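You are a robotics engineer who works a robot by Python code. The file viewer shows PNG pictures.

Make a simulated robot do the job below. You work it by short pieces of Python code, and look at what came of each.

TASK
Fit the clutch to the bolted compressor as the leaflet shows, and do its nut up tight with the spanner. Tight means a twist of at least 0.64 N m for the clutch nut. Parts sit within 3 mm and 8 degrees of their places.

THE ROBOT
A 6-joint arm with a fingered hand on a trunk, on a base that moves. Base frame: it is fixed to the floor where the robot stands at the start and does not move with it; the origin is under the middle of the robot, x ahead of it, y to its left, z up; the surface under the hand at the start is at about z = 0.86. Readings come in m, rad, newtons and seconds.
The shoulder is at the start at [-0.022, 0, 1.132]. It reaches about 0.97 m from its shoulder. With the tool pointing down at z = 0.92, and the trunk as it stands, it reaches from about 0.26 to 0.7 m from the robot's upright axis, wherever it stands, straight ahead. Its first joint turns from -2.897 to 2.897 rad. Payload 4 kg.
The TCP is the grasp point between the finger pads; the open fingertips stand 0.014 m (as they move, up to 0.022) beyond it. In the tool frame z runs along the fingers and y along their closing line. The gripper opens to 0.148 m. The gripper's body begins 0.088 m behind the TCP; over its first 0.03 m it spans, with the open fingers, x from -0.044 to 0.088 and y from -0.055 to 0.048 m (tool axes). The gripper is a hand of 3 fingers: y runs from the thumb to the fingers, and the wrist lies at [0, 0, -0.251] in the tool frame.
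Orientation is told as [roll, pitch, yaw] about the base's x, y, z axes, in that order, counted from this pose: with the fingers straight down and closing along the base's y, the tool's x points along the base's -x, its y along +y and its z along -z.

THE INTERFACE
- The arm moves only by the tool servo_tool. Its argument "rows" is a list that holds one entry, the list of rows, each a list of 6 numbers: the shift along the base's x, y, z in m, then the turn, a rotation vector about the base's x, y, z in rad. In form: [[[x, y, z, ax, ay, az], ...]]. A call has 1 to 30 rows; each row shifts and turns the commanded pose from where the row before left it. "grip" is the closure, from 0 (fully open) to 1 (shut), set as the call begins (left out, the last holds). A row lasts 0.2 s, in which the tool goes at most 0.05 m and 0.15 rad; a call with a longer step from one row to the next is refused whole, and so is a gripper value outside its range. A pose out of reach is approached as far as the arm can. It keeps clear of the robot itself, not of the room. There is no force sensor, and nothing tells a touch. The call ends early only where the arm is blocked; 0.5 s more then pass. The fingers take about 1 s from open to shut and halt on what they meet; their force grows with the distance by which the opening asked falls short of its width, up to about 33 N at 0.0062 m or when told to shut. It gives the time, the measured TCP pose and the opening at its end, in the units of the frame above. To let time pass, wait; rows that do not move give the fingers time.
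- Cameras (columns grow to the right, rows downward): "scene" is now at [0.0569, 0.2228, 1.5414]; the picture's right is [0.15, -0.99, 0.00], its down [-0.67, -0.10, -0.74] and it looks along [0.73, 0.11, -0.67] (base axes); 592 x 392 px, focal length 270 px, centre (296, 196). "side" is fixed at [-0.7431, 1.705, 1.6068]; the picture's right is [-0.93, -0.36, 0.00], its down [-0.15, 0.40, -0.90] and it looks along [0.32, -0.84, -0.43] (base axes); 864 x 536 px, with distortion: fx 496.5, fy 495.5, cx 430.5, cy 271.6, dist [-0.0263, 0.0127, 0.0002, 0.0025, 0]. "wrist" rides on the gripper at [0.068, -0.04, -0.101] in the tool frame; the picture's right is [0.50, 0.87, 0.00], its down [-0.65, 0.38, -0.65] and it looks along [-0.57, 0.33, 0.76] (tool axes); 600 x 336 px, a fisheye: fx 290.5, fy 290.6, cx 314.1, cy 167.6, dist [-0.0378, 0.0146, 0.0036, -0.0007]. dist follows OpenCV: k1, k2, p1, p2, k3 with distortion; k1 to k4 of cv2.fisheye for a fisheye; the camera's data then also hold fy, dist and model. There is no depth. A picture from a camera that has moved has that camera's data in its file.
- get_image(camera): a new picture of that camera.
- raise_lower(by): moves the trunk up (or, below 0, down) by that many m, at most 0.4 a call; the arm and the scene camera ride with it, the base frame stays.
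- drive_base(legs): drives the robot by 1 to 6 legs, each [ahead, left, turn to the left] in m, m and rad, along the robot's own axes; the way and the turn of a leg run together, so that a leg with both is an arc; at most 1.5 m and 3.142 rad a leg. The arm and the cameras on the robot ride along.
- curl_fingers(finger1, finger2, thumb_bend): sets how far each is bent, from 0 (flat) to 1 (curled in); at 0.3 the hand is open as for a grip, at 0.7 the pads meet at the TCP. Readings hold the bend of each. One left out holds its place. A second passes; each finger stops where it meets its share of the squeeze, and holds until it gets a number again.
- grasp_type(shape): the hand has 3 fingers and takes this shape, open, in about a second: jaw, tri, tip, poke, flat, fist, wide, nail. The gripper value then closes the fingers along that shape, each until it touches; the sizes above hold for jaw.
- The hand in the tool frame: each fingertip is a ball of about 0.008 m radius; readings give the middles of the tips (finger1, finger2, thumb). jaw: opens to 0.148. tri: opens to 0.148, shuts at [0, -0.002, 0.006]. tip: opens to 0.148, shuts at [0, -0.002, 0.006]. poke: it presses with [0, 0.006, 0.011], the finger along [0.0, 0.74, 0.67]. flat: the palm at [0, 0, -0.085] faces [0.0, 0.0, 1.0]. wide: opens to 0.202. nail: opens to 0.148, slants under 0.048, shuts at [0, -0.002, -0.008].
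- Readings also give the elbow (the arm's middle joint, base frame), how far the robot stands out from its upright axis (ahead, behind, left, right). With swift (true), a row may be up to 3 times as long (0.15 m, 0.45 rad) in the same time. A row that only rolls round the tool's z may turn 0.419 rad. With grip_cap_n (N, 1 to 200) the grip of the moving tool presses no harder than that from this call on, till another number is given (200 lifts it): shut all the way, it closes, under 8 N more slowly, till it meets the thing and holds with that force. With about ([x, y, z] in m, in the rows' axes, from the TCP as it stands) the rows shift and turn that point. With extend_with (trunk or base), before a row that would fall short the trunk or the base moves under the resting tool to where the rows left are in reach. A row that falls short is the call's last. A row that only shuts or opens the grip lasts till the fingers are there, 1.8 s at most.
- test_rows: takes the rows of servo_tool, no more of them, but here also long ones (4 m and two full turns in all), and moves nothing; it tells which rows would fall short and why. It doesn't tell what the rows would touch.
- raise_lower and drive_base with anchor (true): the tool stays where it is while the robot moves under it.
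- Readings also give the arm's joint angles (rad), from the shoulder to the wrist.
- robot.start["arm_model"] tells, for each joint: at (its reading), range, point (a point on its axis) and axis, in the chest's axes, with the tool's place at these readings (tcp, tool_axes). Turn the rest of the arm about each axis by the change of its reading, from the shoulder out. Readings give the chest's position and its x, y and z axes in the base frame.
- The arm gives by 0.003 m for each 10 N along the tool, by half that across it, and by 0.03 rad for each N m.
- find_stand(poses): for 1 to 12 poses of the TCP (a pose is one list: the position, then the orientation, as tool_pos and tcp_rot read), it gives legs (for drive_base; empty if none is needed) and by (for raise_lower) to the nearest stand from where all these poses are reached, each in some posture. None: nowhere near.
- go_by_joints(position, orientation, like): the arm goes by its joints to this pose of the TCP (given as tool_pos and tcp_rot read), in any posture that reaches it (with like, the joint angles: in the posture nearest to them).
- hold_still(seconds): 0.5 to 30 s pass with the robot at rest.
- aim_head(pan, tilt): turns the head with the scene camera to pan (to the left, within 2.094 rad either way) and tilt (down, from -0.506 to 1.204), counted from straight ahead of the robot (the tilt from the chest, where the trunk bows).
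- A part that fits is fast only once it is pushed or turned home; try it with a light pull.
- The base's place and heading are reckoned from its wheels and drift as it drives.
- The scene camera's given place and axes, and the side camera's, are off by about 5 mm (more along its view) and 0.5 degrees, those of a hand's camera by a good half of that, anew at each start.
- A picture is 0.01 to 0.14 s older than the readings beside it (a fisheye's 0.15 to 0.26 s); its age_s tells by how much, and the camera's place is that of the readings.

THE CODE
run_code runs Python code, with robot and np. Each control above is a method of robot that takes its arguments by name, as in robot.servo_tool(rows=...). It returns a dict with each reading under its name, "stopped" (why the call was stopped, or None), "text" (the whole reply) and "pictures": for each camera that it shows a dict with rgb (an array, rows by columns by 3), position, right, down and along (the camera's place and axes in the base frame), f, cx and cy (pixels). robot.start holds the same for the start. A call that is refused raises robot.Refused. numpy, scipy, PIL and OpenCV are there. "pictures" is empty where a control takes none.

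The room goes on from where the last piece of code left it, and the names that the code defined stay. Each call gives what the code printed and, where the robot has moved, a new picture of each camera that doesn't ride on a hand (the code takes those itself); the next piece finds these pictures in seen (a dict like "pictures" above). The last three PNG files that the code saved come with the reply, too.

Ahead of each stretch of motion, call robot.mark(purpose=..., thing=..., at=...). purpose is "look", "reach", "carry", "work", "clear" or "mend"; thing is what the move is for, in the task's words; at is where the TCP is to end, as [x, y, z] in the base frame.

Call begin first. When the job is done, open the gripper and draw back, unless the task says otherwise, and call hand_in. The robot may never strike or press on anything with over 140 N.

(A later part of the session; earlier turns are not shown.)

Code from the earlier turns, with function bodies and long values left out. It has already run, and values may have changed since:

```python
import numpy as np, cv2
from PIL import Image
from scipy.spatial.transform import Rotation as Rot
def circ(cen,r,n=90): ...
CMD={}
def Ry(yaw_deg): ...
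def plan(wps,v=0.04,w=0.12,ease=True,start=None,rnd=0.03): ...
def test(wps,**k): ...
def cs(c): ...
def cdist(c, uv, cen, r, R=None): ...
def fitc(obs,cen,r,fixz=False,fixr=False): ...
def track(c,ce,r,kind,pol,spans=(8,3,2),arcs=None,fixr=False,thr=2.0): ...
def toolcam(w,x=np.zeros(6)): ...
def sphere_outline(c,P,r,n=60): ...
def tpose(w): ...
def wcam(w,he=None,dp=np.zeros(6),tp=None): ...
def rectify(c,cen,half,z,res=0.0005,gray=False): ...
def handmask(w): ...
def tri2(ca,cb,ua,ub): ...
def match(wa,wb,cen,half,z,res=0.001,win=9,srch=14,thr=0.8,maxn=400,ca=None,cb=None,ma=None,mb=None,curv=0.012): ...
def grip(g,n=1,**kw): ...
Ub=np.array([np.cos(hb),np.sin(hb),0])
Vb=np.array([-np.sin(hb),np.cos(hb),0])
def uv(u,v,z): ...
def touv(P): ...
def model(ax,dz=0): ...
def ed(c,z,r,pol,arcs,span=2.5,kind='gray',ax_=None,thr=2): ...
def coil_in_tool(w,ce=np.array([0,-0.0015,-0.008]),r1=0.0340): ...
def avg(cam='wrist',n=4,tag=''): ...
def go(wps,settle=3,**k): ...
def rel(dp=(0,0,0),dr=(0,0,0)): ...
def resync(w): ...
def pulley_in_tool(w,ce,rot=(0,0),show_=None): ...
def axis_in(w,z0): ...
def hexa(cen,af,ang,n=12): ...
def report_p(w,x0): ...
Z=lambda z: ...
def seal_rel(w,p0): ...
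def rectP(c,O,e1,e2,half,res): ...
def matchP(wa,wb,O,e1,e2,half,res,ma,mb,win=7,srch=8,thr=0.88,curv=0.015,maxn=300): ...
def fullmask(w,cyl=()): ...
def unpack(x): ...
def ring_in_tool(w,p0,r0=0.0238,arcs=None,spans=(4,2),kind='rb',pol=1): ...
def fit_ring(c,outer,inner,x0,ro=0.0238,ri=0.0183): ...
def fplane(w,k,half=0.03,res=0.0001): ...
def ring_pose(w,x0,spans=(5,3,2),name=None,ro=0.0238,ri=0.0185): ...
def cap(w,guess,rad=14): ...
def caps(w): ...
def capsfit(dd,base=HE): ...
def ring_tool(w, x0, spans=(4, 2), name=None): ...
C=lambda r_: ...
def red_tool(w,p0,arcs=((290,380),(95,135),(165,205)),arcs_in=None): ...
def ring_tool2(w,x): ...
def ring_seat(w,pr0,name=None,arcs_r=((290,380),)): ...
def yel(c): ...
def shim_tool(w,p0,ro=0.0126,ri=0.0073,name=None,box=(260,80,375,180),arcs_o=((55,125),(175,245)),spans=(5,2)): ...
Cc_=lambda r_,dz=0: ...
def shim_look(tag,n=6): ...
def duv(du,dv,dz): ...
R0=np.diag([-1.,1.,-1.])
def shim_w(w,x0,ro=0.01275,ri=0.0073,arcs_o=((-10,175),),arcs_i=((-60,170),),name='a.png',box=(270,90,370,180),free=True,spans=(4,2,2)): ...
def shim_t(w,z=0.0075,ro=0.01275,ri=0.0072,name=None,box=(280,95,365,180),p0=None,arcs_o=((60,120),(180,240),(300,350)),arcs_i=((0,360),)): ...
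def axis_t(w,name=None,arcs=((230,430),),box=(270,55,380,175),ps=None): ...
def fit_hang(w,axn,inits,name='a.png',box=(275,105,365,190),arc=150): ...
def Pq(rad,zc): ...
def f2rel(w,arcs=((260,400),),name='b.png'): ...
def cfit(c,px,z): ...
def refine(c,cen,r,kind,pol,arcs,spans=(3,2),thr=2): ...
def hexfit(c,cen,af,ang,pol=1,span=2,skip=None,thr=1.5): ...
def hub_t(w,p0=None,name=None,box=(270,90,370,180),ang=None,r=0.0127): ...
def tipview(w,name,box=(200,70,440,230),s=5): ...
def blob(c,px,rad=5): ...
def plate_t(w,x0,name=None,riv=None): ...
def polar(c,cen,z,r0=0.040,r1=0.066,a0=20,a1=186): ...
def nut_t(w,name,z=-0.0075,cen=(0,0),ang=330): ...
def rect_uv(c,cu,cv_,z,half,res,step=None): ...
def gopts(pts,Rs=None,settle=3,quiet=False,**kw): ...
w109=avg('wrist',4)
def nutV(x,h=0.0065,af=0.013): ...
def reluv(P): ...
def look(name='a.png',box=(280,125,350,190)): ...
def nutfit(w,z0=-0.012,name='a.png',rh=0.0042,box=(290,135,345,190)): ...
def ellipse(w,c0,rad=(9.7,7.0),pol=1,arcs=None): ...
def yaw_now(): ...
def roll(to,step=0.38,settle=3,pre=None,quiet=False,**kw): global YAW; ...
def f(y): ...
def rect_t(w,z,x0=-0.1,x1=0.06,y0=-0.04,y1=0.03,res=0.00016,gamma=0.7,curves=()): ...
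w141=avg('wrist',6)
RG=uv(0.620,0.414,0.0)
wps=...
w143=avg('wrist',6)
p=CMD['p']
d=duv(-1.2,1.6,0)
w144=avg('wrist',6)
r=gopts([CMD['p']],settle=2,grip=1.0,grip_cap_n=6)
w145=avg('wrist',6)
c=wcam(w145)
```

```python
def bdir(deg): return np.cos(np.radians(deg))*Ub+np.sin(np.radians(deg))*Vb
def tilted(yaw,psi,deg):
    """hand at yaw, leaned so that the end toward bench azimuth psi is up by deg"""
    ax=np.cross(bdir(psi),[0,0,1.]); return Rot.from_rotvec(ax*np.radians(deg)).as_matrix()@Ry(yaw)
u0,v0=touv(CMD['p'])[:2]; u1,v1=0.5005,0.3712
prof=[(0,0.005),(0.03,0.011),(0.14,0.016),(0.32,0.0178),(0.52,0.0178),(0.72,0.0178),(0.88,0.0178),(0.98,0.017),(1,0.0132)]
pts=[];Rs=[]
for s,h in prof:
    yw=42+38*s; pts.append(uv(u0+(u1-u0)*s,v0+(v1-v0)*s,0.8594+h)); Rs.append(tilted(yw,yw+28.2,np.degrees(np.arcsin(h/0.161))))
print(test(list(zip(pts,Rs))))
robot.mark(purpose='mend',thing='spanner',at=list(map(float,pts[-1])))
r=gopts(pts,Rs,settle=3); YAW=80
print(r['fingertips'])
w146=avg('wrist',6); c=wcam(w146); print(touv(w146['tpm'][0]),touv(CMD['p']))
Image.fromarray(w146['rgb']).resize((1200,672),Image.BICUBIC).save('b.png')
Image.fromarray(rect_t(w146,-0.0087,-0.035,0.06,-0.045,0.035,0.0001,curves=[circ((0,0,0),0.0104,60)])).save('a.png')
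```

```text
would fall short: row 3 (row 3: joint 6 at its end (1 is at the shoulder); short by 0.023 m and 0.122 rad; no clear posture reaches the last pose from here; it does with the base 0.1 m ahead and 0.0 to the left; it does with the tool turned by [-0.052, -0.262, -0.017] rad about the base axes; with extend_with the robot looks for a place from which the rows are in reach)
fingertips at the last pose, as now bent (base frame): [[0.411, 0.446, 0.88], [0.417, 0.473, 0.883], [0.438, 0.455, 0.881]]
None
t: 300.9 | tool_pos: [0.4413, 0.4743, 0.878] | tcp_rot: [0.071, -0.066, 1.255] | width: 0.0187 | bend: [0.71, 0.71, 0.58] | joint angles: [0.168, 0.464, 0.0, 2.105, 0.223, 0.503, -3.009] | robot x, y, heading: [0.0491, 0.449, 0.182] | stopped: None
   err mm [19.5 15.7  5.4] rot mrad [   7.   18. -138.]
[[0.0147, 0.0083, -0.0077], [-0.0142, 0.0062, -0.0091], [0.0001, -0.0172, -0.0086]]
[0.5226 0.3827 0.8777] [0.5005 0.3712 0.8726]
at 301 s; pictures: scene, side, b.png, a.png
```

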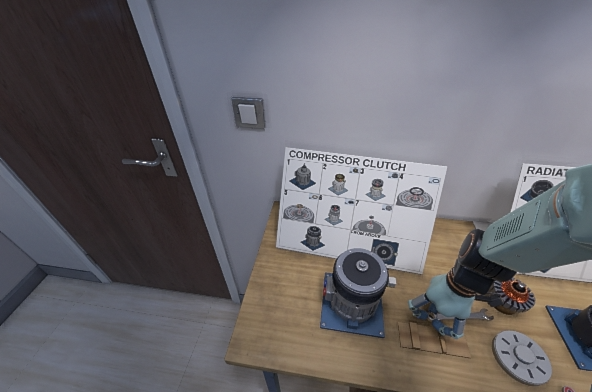

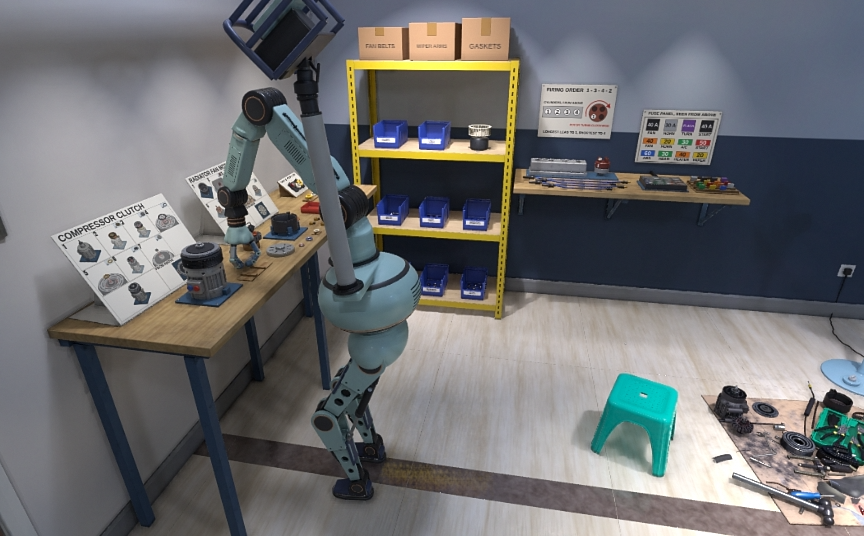

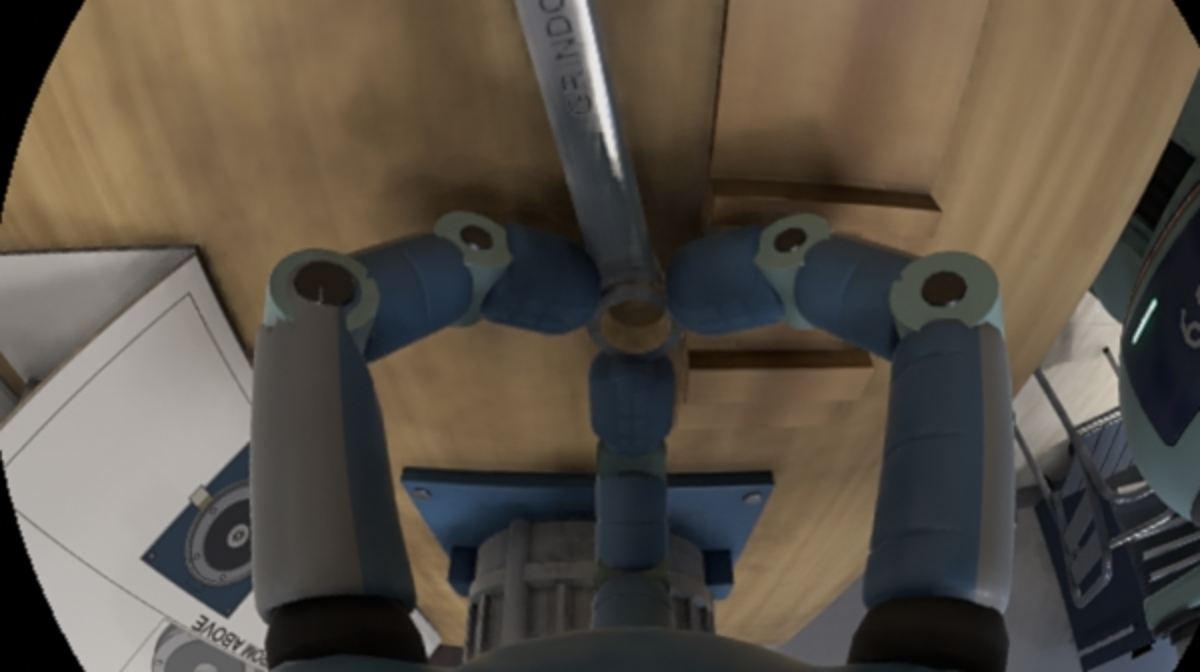

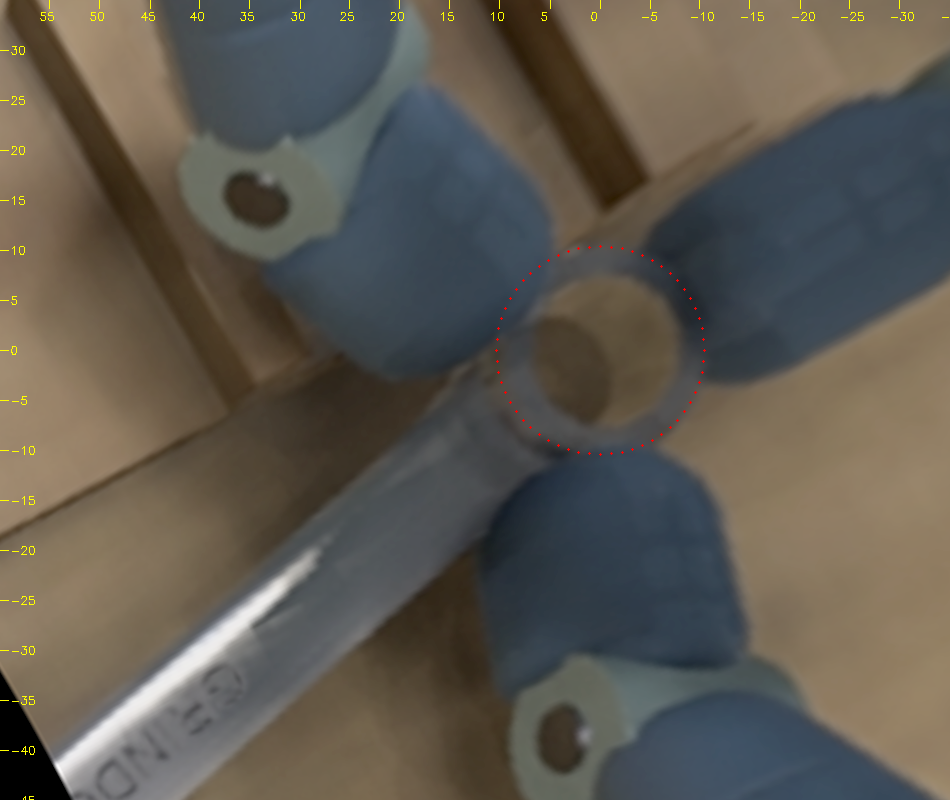

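```python
print(r['text'][:600])
resync(w146)
Rm=CMD['R']@R0.T; print(np.degrees(Rot.from_matrix(Rm).as_euler('xyz')))
for yw,tl in ((80,0),(78,1),(77,2)):
    print(yw,tl); test([(uv(0.512,0.377,0.8775),tilted(74,102,2.5)),(uv(0.5005,0.3712,0.8772),tilted(yw,108,tl)),(uv(0.5005,0.3712,0.8726),tilted(yw,108,tl))])
Image.fromarray(rect_uv(cs(seen['scene']),0.53,0.28,0.865,0.14,0.0003)).save('a.png')
Image.fromarray(rect_uv(wcam(w109),0.50,0.22,0.872,0.1,0.00025)).save('b.png')
```

```text
t: 300.9
tool_pos: [0.4413, 0.4743, 0.878]
tcp_rot: [0.071, -0.066, 1.255]
width: 0.0187
shape: nail
bend: [0.71, 0.71, 0.58]
fingertips: [[0.0147, 0.0083, -0.0077], [-0.0142, 0.0062, -0.0091], [0.0001, -0.0172, -0.0086]]
joint angles: [0.168, 0.464, 0.0, 2.105, 0.223, 0.503, -3.009]
elbow: [0.2673, 0.4559, 1.4224]
out of reach, approached as far as the arm can: row 7 (row 7: joint 6 at its end (1 is at the shoulder); short by 0.011 m and 0.07 rad)
joints allow a turn about the tool's z of: [5.934, 0.0]
trunk travel left (down, up): [-0.281, 0.036]
robot x, y, heading: [0.0491, 0.449, 0.182]
s
[ 4.0338 -3.7803 71.9301]
80 0
every row is in reach
fingertips at the last pose, as now bent (base frame): [[0.413, 0.445, 0.881], [0.419, 0.472, 0.882], [0.44, 0.454, 0.882]]
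78 1
every row is in reach
fingertips at the last pose, as now bent (base frame): [[0.412, 0.445, 0.881], [0.419, 0.472, 0.882], [0.44, 0.453, 0.882]]
77 2
every row is in reach
fingertips at the last pose, as now bent (base frame): [[0.412, 0.445, 0.881], [0.42, 0.472, 0.882], [0.44, 0.453, 0.881]]
at 301 s; pictures: scene, side, a.png, b.png
```

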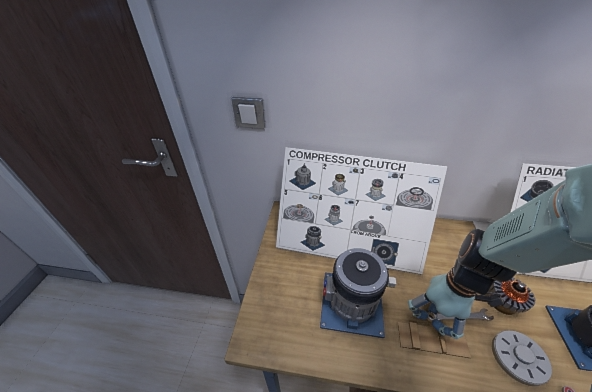

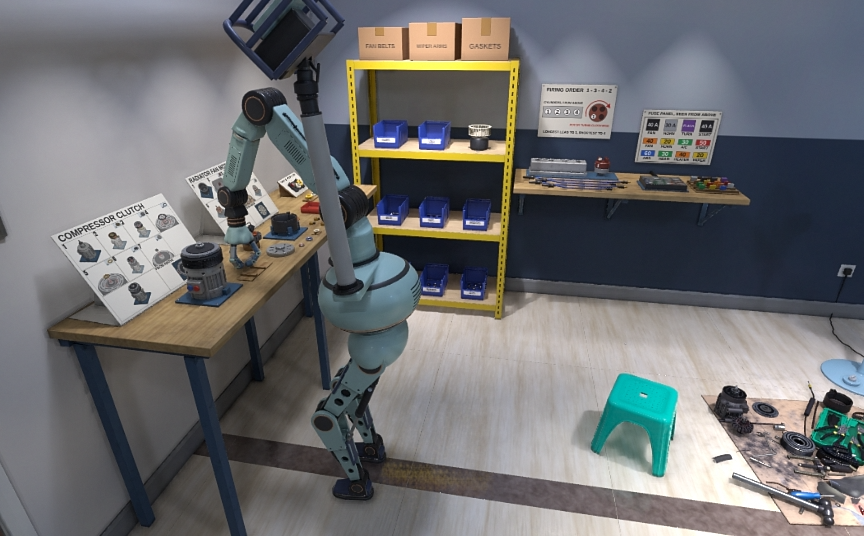

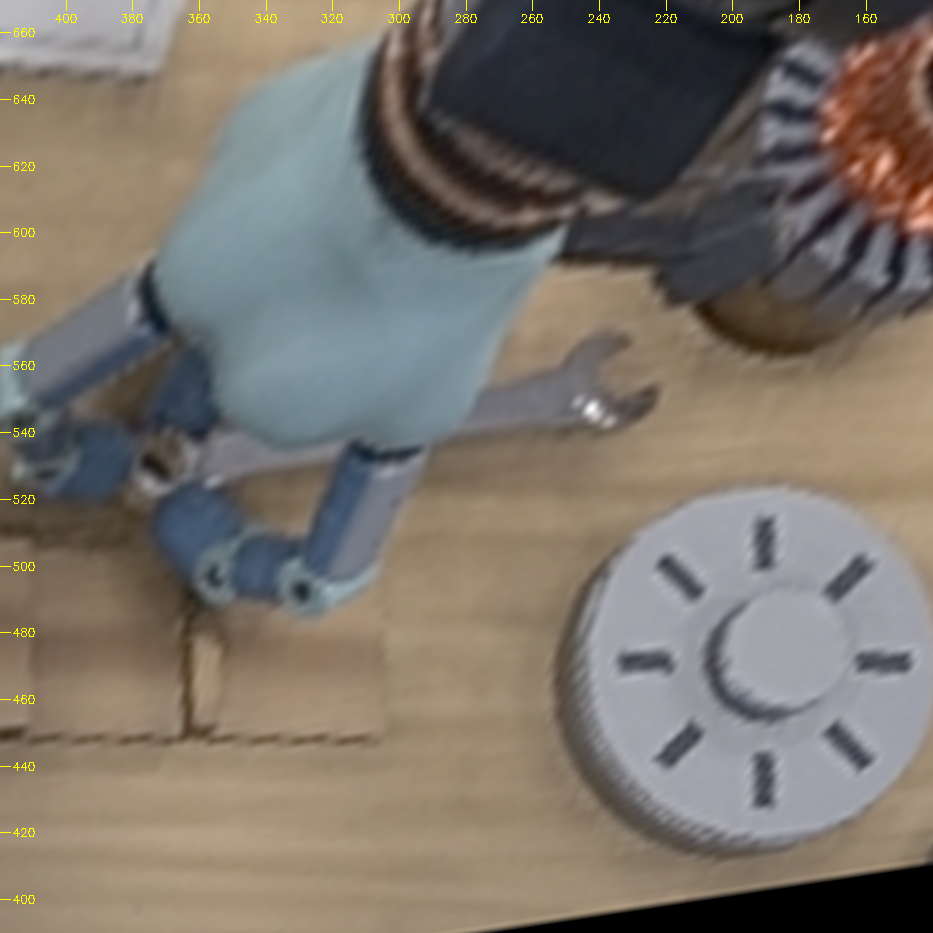

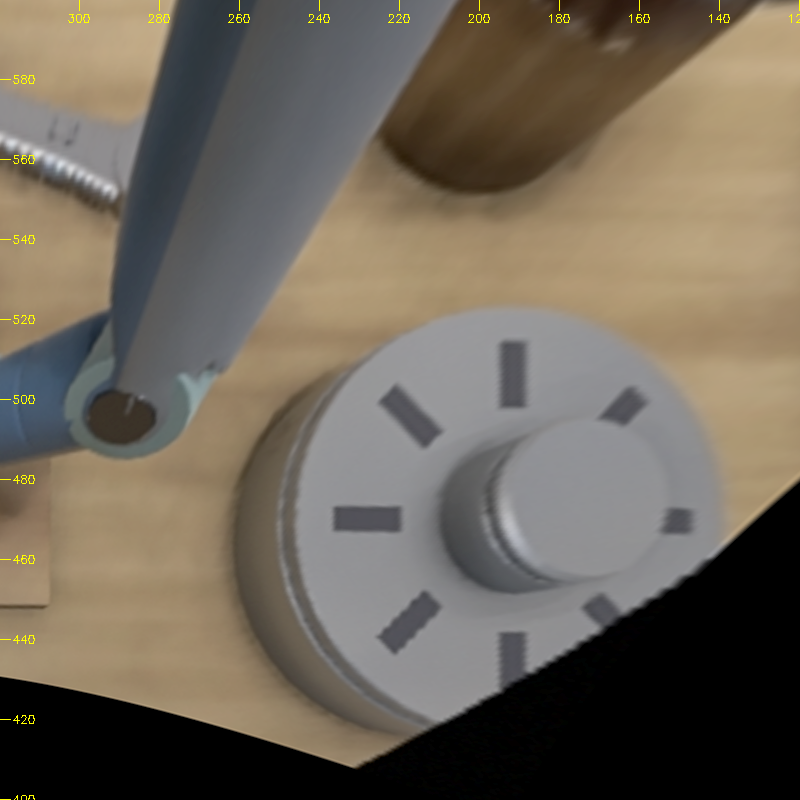

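```python
pts=[uv(0.514,0.378,0.8777),uv(0.504,0.373,0.8775),uv(0.5008,0.3714,0.8765),uv(0.5008,0.3714,0.8722)]
Rs=[tilted(73.5,103,3.0),tilted(77,107,1.3),tilted(78.3,108,0.8),tilted(78.3,108,0.8)]
rows,_,_=plan(list(zip(pts,Rs)),v=0.1,w=0.3,ease=False); t=robot.test_rows(rows=[rows])['text']; print(t)
if t.startswith('every'):
    r=gopts(pts,Rs,settle=3); YAW=78.3
    print(r['fingertips'])
    w147=avg('wrist',6); c=wcam(w147); print(touv(w147['tpm'][0]),touv(CMD['p']))
    Image.fromarray(w147['rgb']).resize((1200,672),Image.BICUBIC).save('b.png')
    Image.fromarray(rect_uv(c,0.505,0.35,0.8717,0.05,0.00011)).save('a.png')
    Image.fromarray(rect_t(w147,-0.0087,-0.035,0.06,-0.045,0.035,0.0001,curves=[circ((0,0,0),0.0104,60)])).save('c.png')
```

```text
every row is in reach
fingertips at the last pose, as now bent (base frame): [[0.413, 0.445, 0.88], [0.419, 0.472, 0.882], [0.44, 0.454, 0.881]]
t: 302.3 | tool_pos: [0.4231, 0.4589, 0.8735] | tcp_rot: [0.013, -0.012, 1.361] | width: 0.0188 | bend: [0.71, 0.71, 0.58] | joint angles: [0.161, 0.436, 0.0, 2.199, 0.091, 0.393, -2.99] | robot x, y, heading: [0.0491, 0.449, 0.182] | stopped: None
   err mm [1.  0.  1.3] rot mrad [ 2.  4. -6.]
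[[0.0147, 0.0083, -0.0077], [-0.0147, 0.0086, -0.0095], [0.0001, -0.0172, -0.0086]]
[0.5009 0.3711 0.8729] [0.5008 0.3714 0.8722]
at 302 s; pictures: scene, side, b.png, a.png, c.png
```

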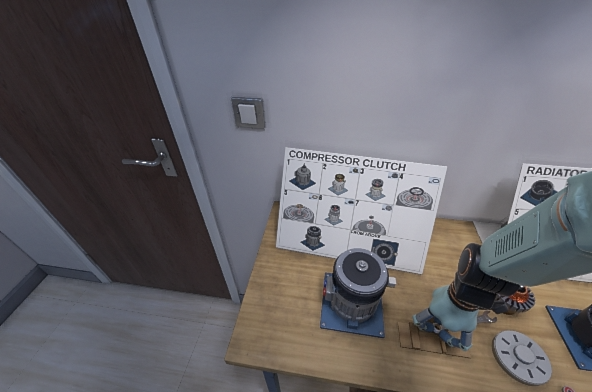

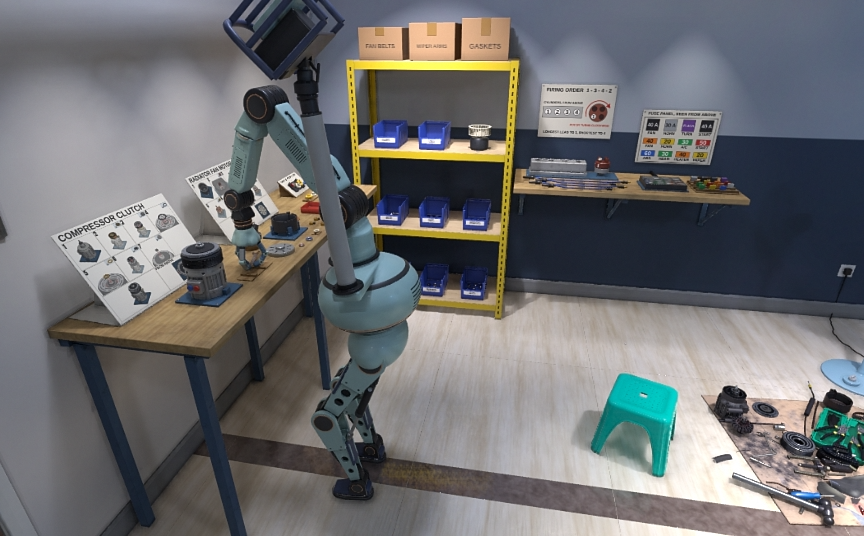

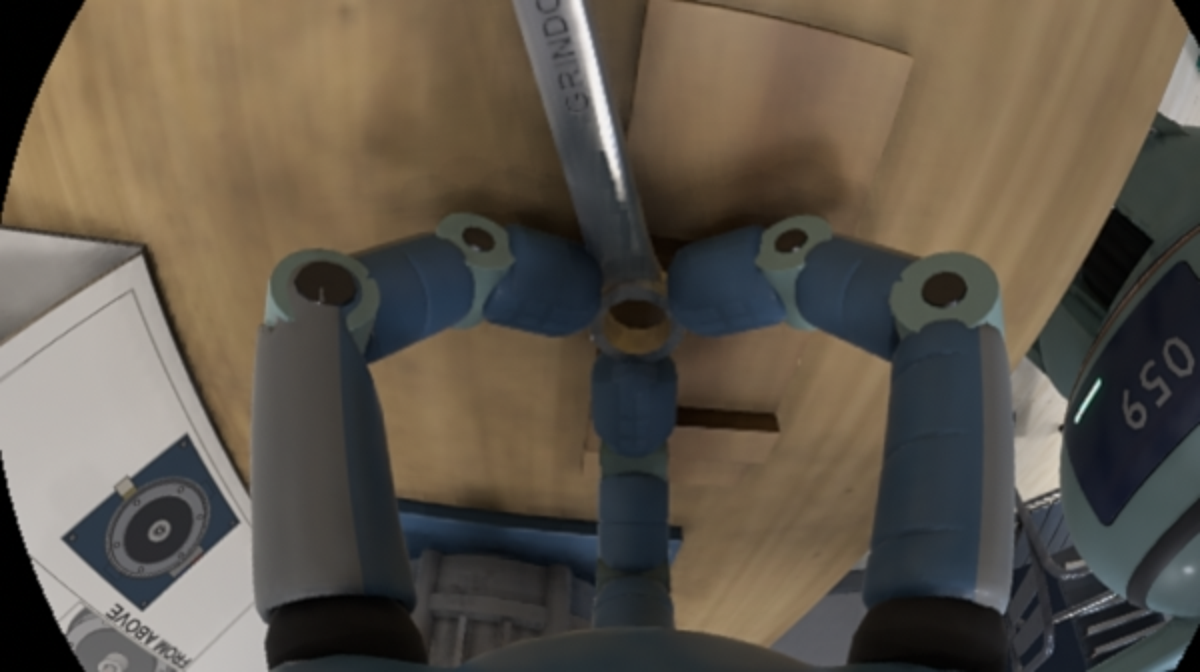

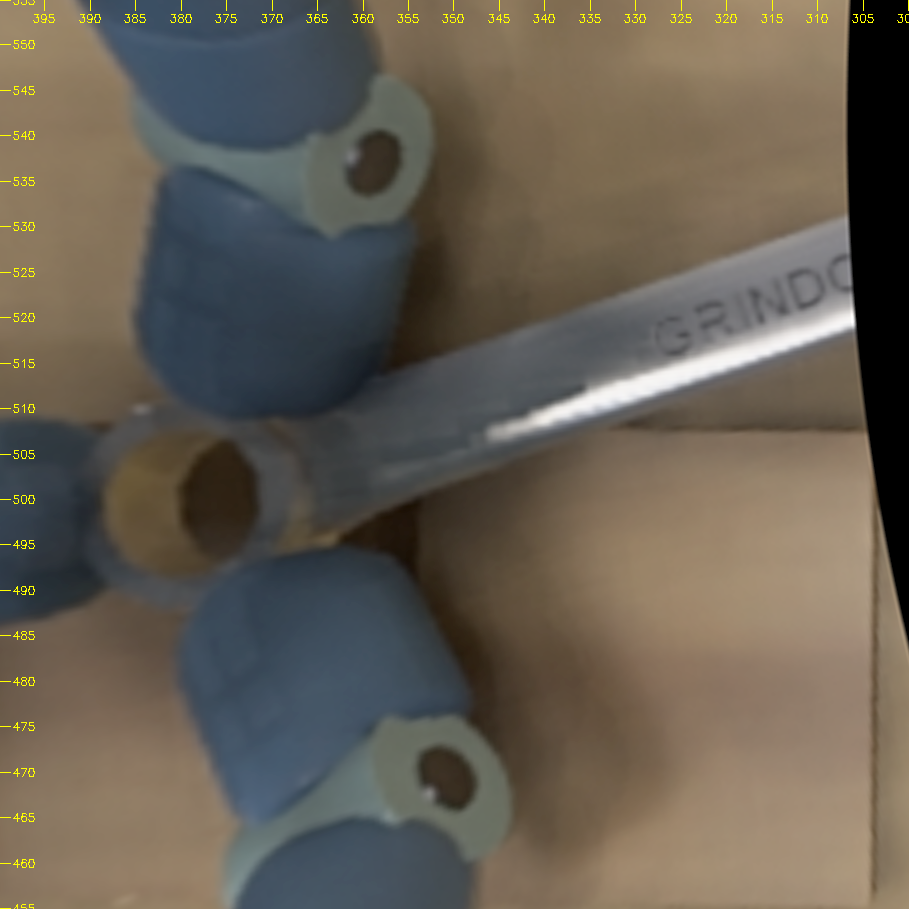

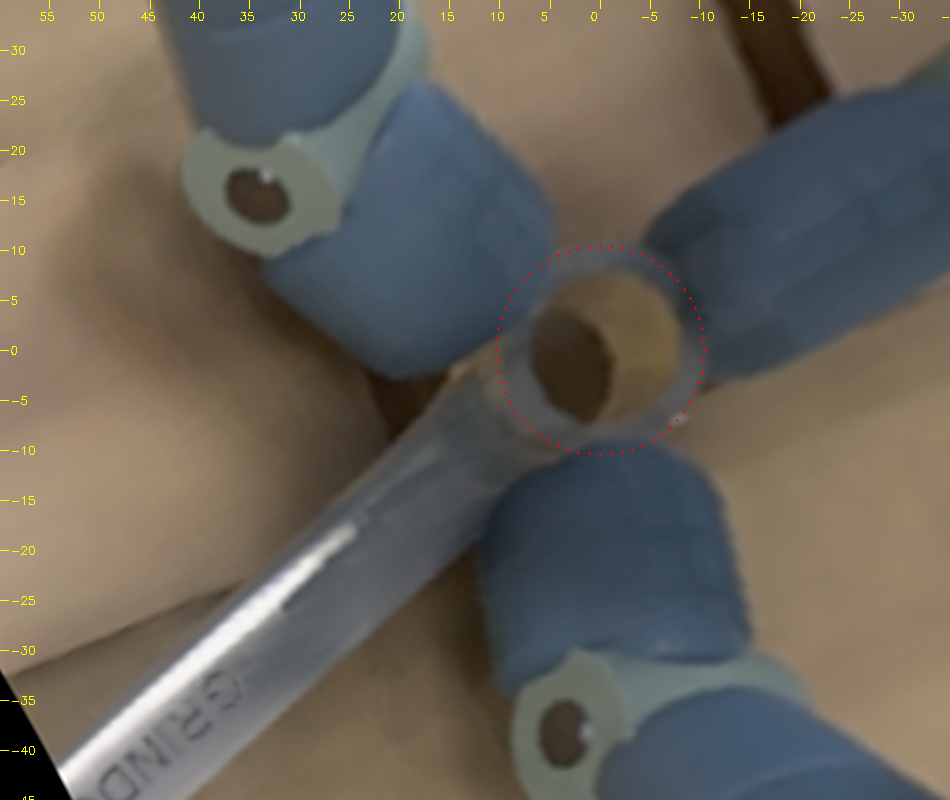

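```python
p=CMD['p']
r=gopts([p,p+[0,0,0.005],p+[0,0,0.016]],[None,None,Ry(76)],settle=3,grip=0.75); YAW=76
print(r['fingertips'])
w148=avg('wrist',6); c=wcam(w148); print(touv(w148['tpm'][0]),touv(CMD['p']))
Image.fromarray(w148['rgb']).resize((1200,672),Image.BICUBIC).save('b.png')
Image.fromarray(rect_uv(c,0.51,0.34,0.8745,0.06,0.00013)).save('a.png')
Image.fromarray(rect_uv(cs(seen['scene']),0.53,0.28,0.865,0.14,0.0003)).save('c.png')
```

```text
t: 304.5 | tool_pos: [0.4217, 0.4578, 0.8881] | tcp_rot: [-0.001, -0.005, 1.329] | width: 0.0362 | bend: [0.64, 0.65, 0.53] | joint angles: [0.155, 0.389, 0.0, 2.211, 0.056, 0.415, -2.918] | robot x, y, heading: [0.0491, 0.449, 0.182] | stopped: None
   err mm [-0.4 -1.1 -0.1] rot mrad [ 5. -2.  3.]
[[0.0231, 0.0129, -0.0084], [-0.0226, 0.0131, -0.0079], [-0.0003, -0.0264, -0.0081]]
[0.4998 0.37   0.8878] [0.5008 0.3714 0.8882]
at 305 s; pictures: scene, side, b.png, a.png, c.png
```

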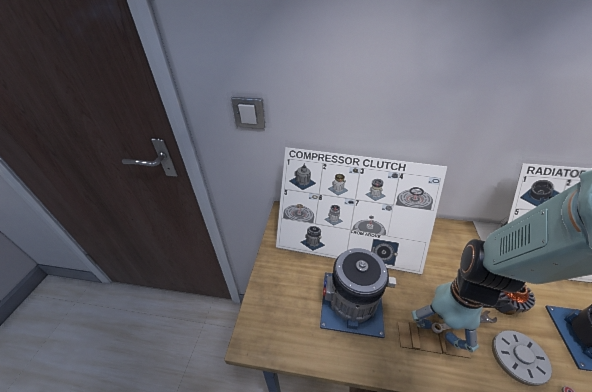

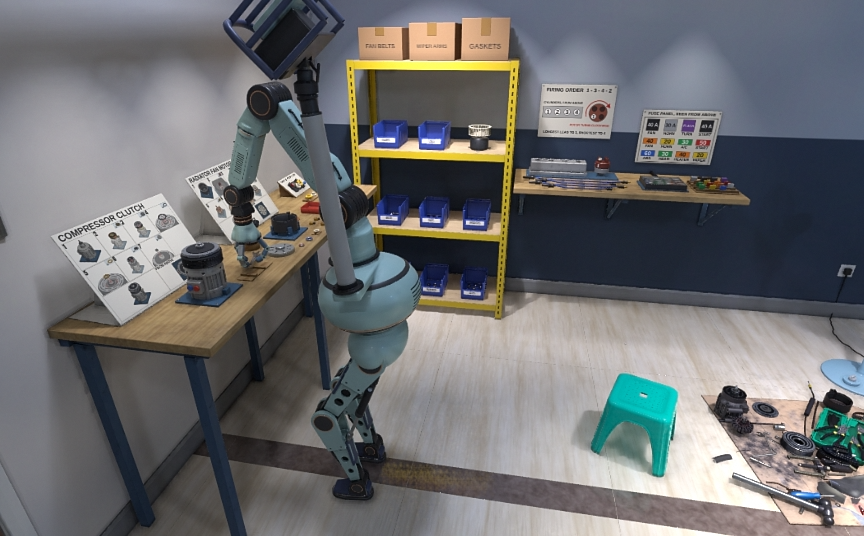

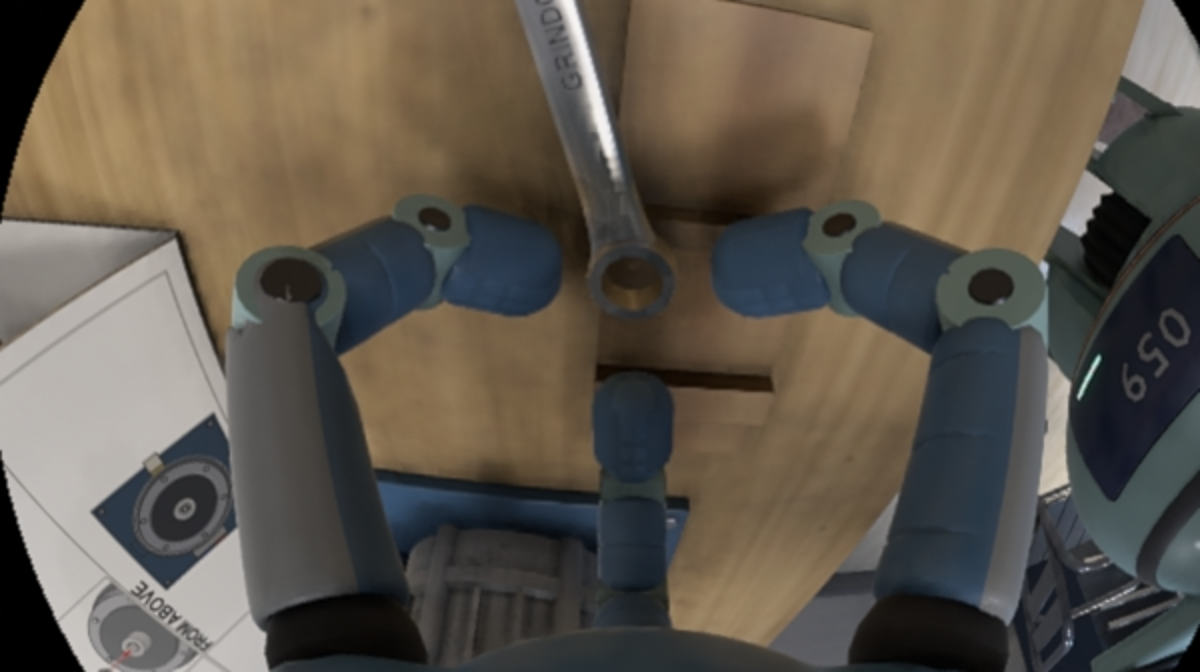

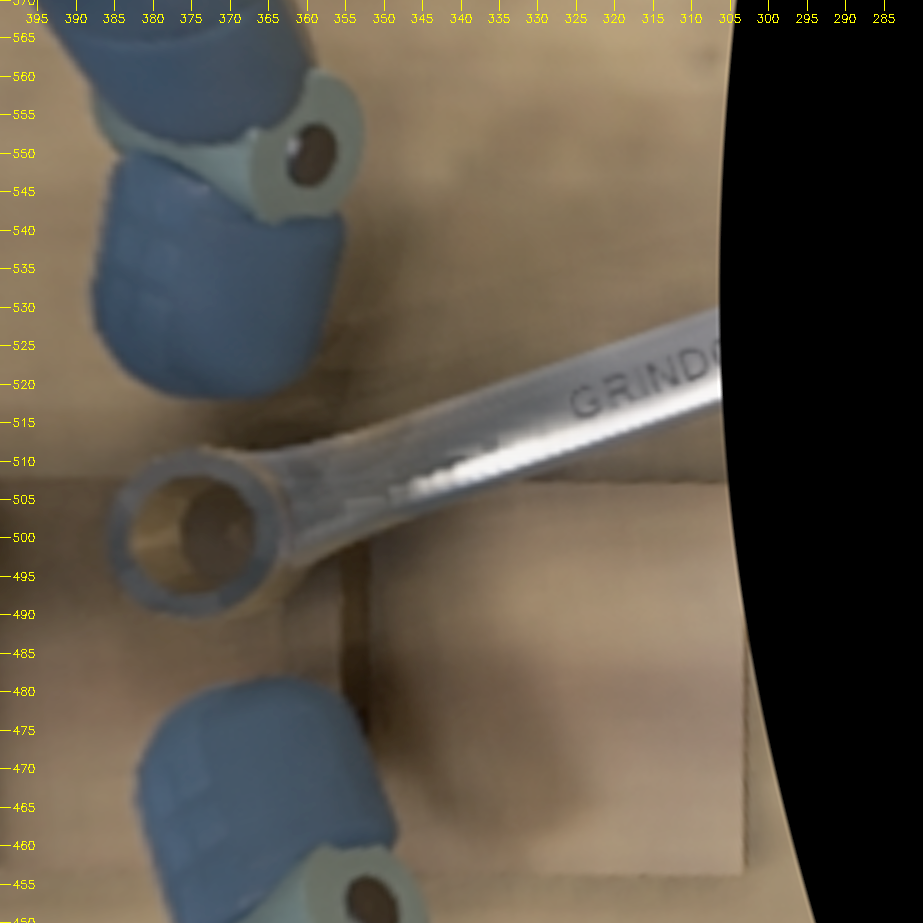

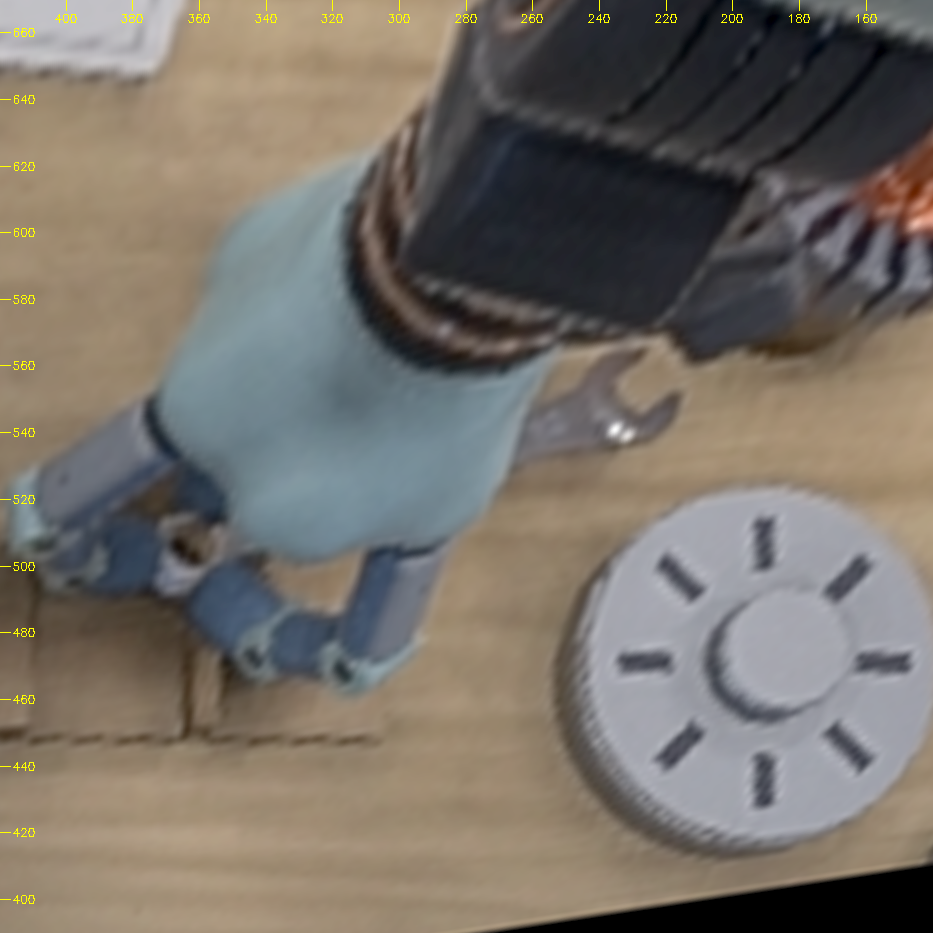

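```python
robot.mark(purpose='reach',thing='spanner',at=list(map(float,uv(0.530,0.301,0.8615))))
wps=[(uv(0.510,0.350,0.897),Ry(30)),(uv(0.526,0.312,0.895),tilted(-40,109.5,3)),(uv(0.5308,0.3000,0.881),tilted(-59.7,109.5,4.5))]
rows,_,_=plan(wps,v=0.1,w=0.3,ease=False); t=robot.test_rows(rows=[rows])['text']; print(t)
if t.startswith('every'):
    r=go(wps,v=0.035,w=0.148); YAW=-59.7
    print(r['fingertips'])
    w149=avg('wrist',6); c=wcam(w149); print(touv(w149['tpm'][0]),touv(CMD['p']))
    Image.fromarray(w149['rgb']).resize((1200,672),Image.BICUBIC).save('b.png')
    Image.fromarray(np.vstack([rect_t(w141,-0.0055,-0.095,0.09,res=0.00016),rect_t(w149,w149['tpm'][0][2]-0.8722,-0.095,0.09,res=0.00016)])).save('a.png')
```

```text
every row is in reach
fingertips at the last pose, as now bent (base frame): [[0.466, 0.419, 0.891], [0.489, 0.379, 0.887], [0.444, 0.379, 0.889]]
t: 308.8 | tool_pos: [0.4656, 0.3929, 0.8811] | tcp_rot: [-0.002, 0.074, -1.047] | width: 0.0362 | bend: [0.64, 0.65, 0.53] | joint angles: [0.337, 0.506, 0.0, 2.007, 0.182, 0.567, -0.831] | robot x, y, heading: [0.0491, 0.449, 0.182] | stopped: None
   err mm [ 0.6 -1.5  0.1] rot mrad [-5. -1. -5.]
[[0.0231, 0.0129, -0.0084], [-0.0226, 0.0131, -0.0079], [-0.0003, -0.0264, -0.0081]]
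[0.5315 0.2981 0.8814] [0.5308 0.3    0.881 ]
at 309 s; pictures: scene, side, b.png, a.png
```

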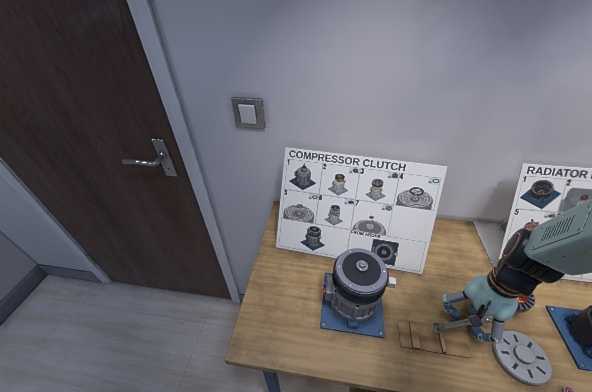

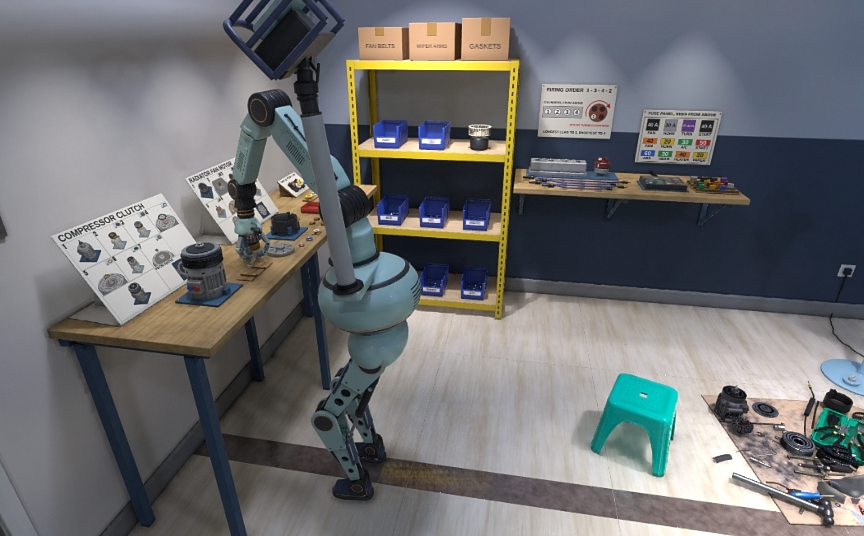

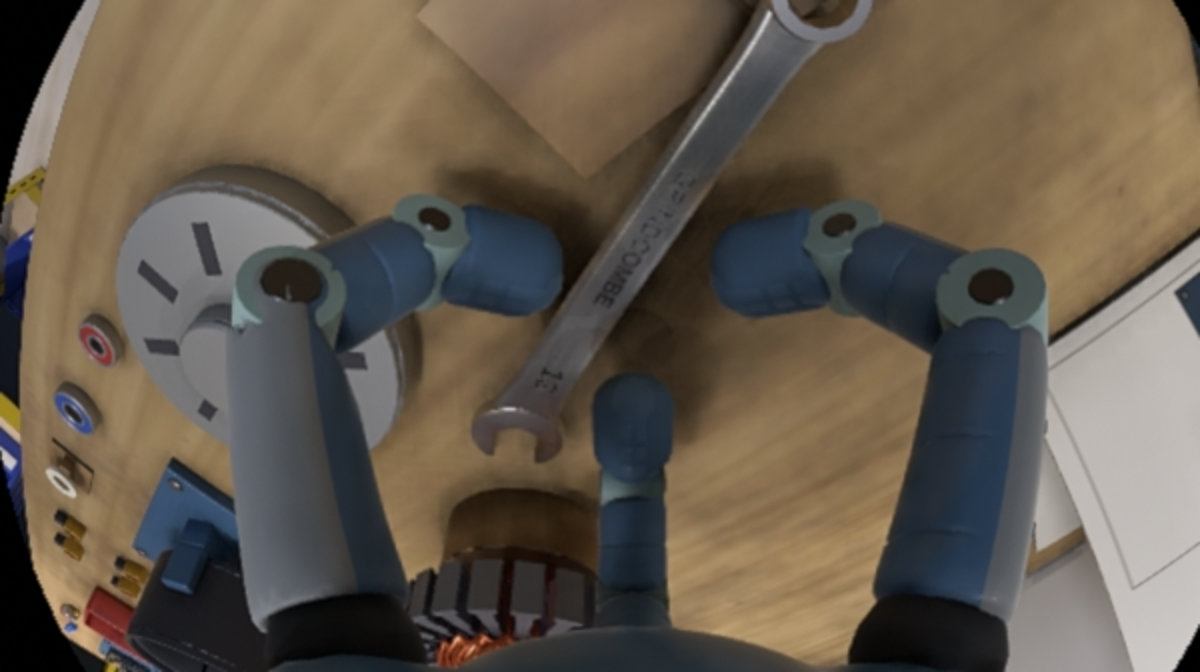

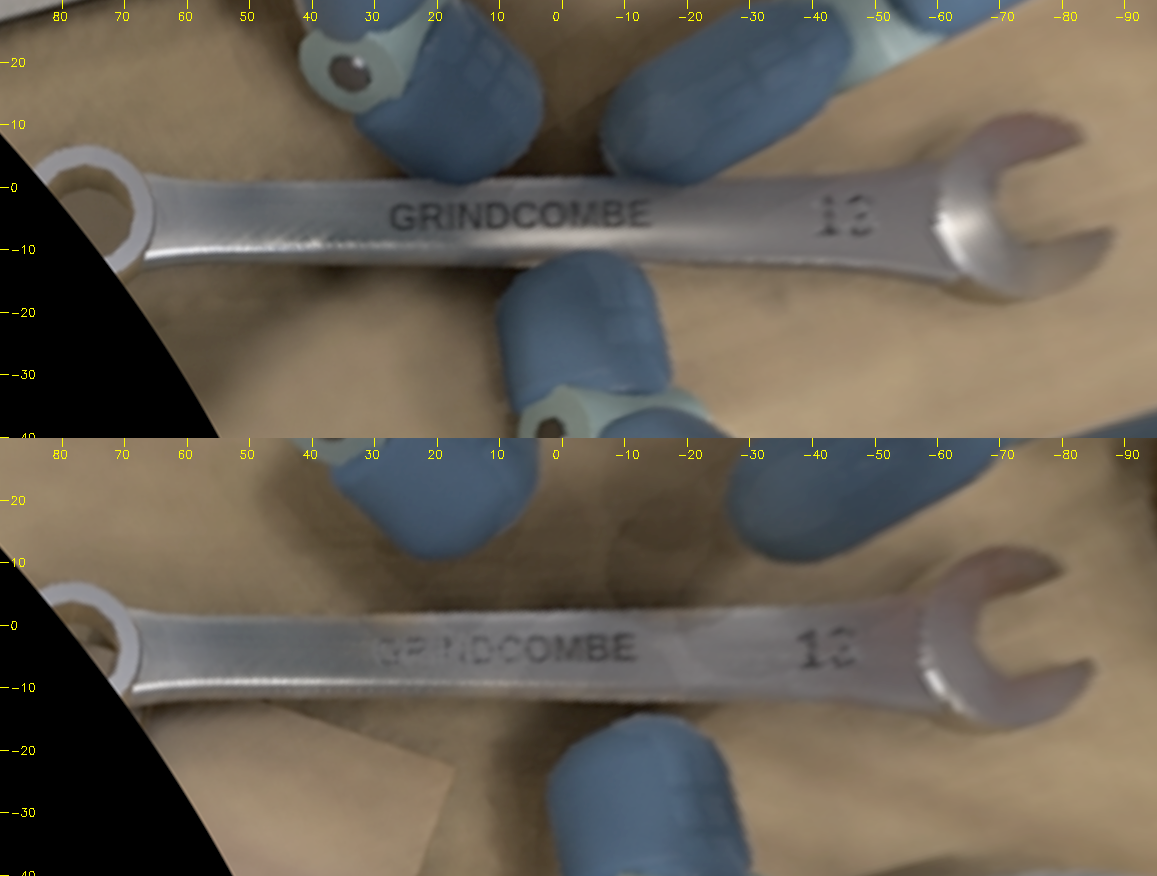

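```python
pt,Rt=w149['tpm']; p=CMD['p']; d=Rt@np.array([0.001,0.0012,0]); dz=Rt@np.array([0,0,0.0205])
r=gopts([p+d*0.7+dz*0.4,p+d+dz*0.8,p+d+dz],settle=3)
print(r['fingertips'])
w150=avg('wrist',6); c=wcam(w150); print(touv(w150['tpm'][0]),touv(CMD['p']))
Image.fromarray(w150['rgb']).resize((1200,672),Image.BICUBIC).save('b.png')
Image.fromarray(np.vstack([rect_t(w141,-0.0052,-0.095,0.09,res=0.00016),rect_t(w150,-0.0106,-0.095,0.09,res=0.00016)])).save('a.png')
```

```text
t: 310.3 | tool_pos: [0.4663, 0.3952, 0.8611] | tcp_rot: [-0.003, 0.074, -1.045] | width: 0.0368 | bend: [0.64, 0.65, 0.53] | joint angles: [0.33, 0.548, 0.0, 2.009, 0.194, 0.522, -0.84] | robot x, y, heading: [0.0491, 0.4489, 0.182] | stopped: None
   err mm [ 1.6 -1.9  0.5] rot mrad [-5.  0. -3.]
[[0.0231, 0.0129, -0.0084], [-0.0226, 0.0131, -0.0079], [-0.0003, -0.0264, -0.0081]]
[0.5324 0.3    0.8615] [0.5311 0.3028 0.8606]
at 310 s; pictures: scene, side, b.png, a.png
```

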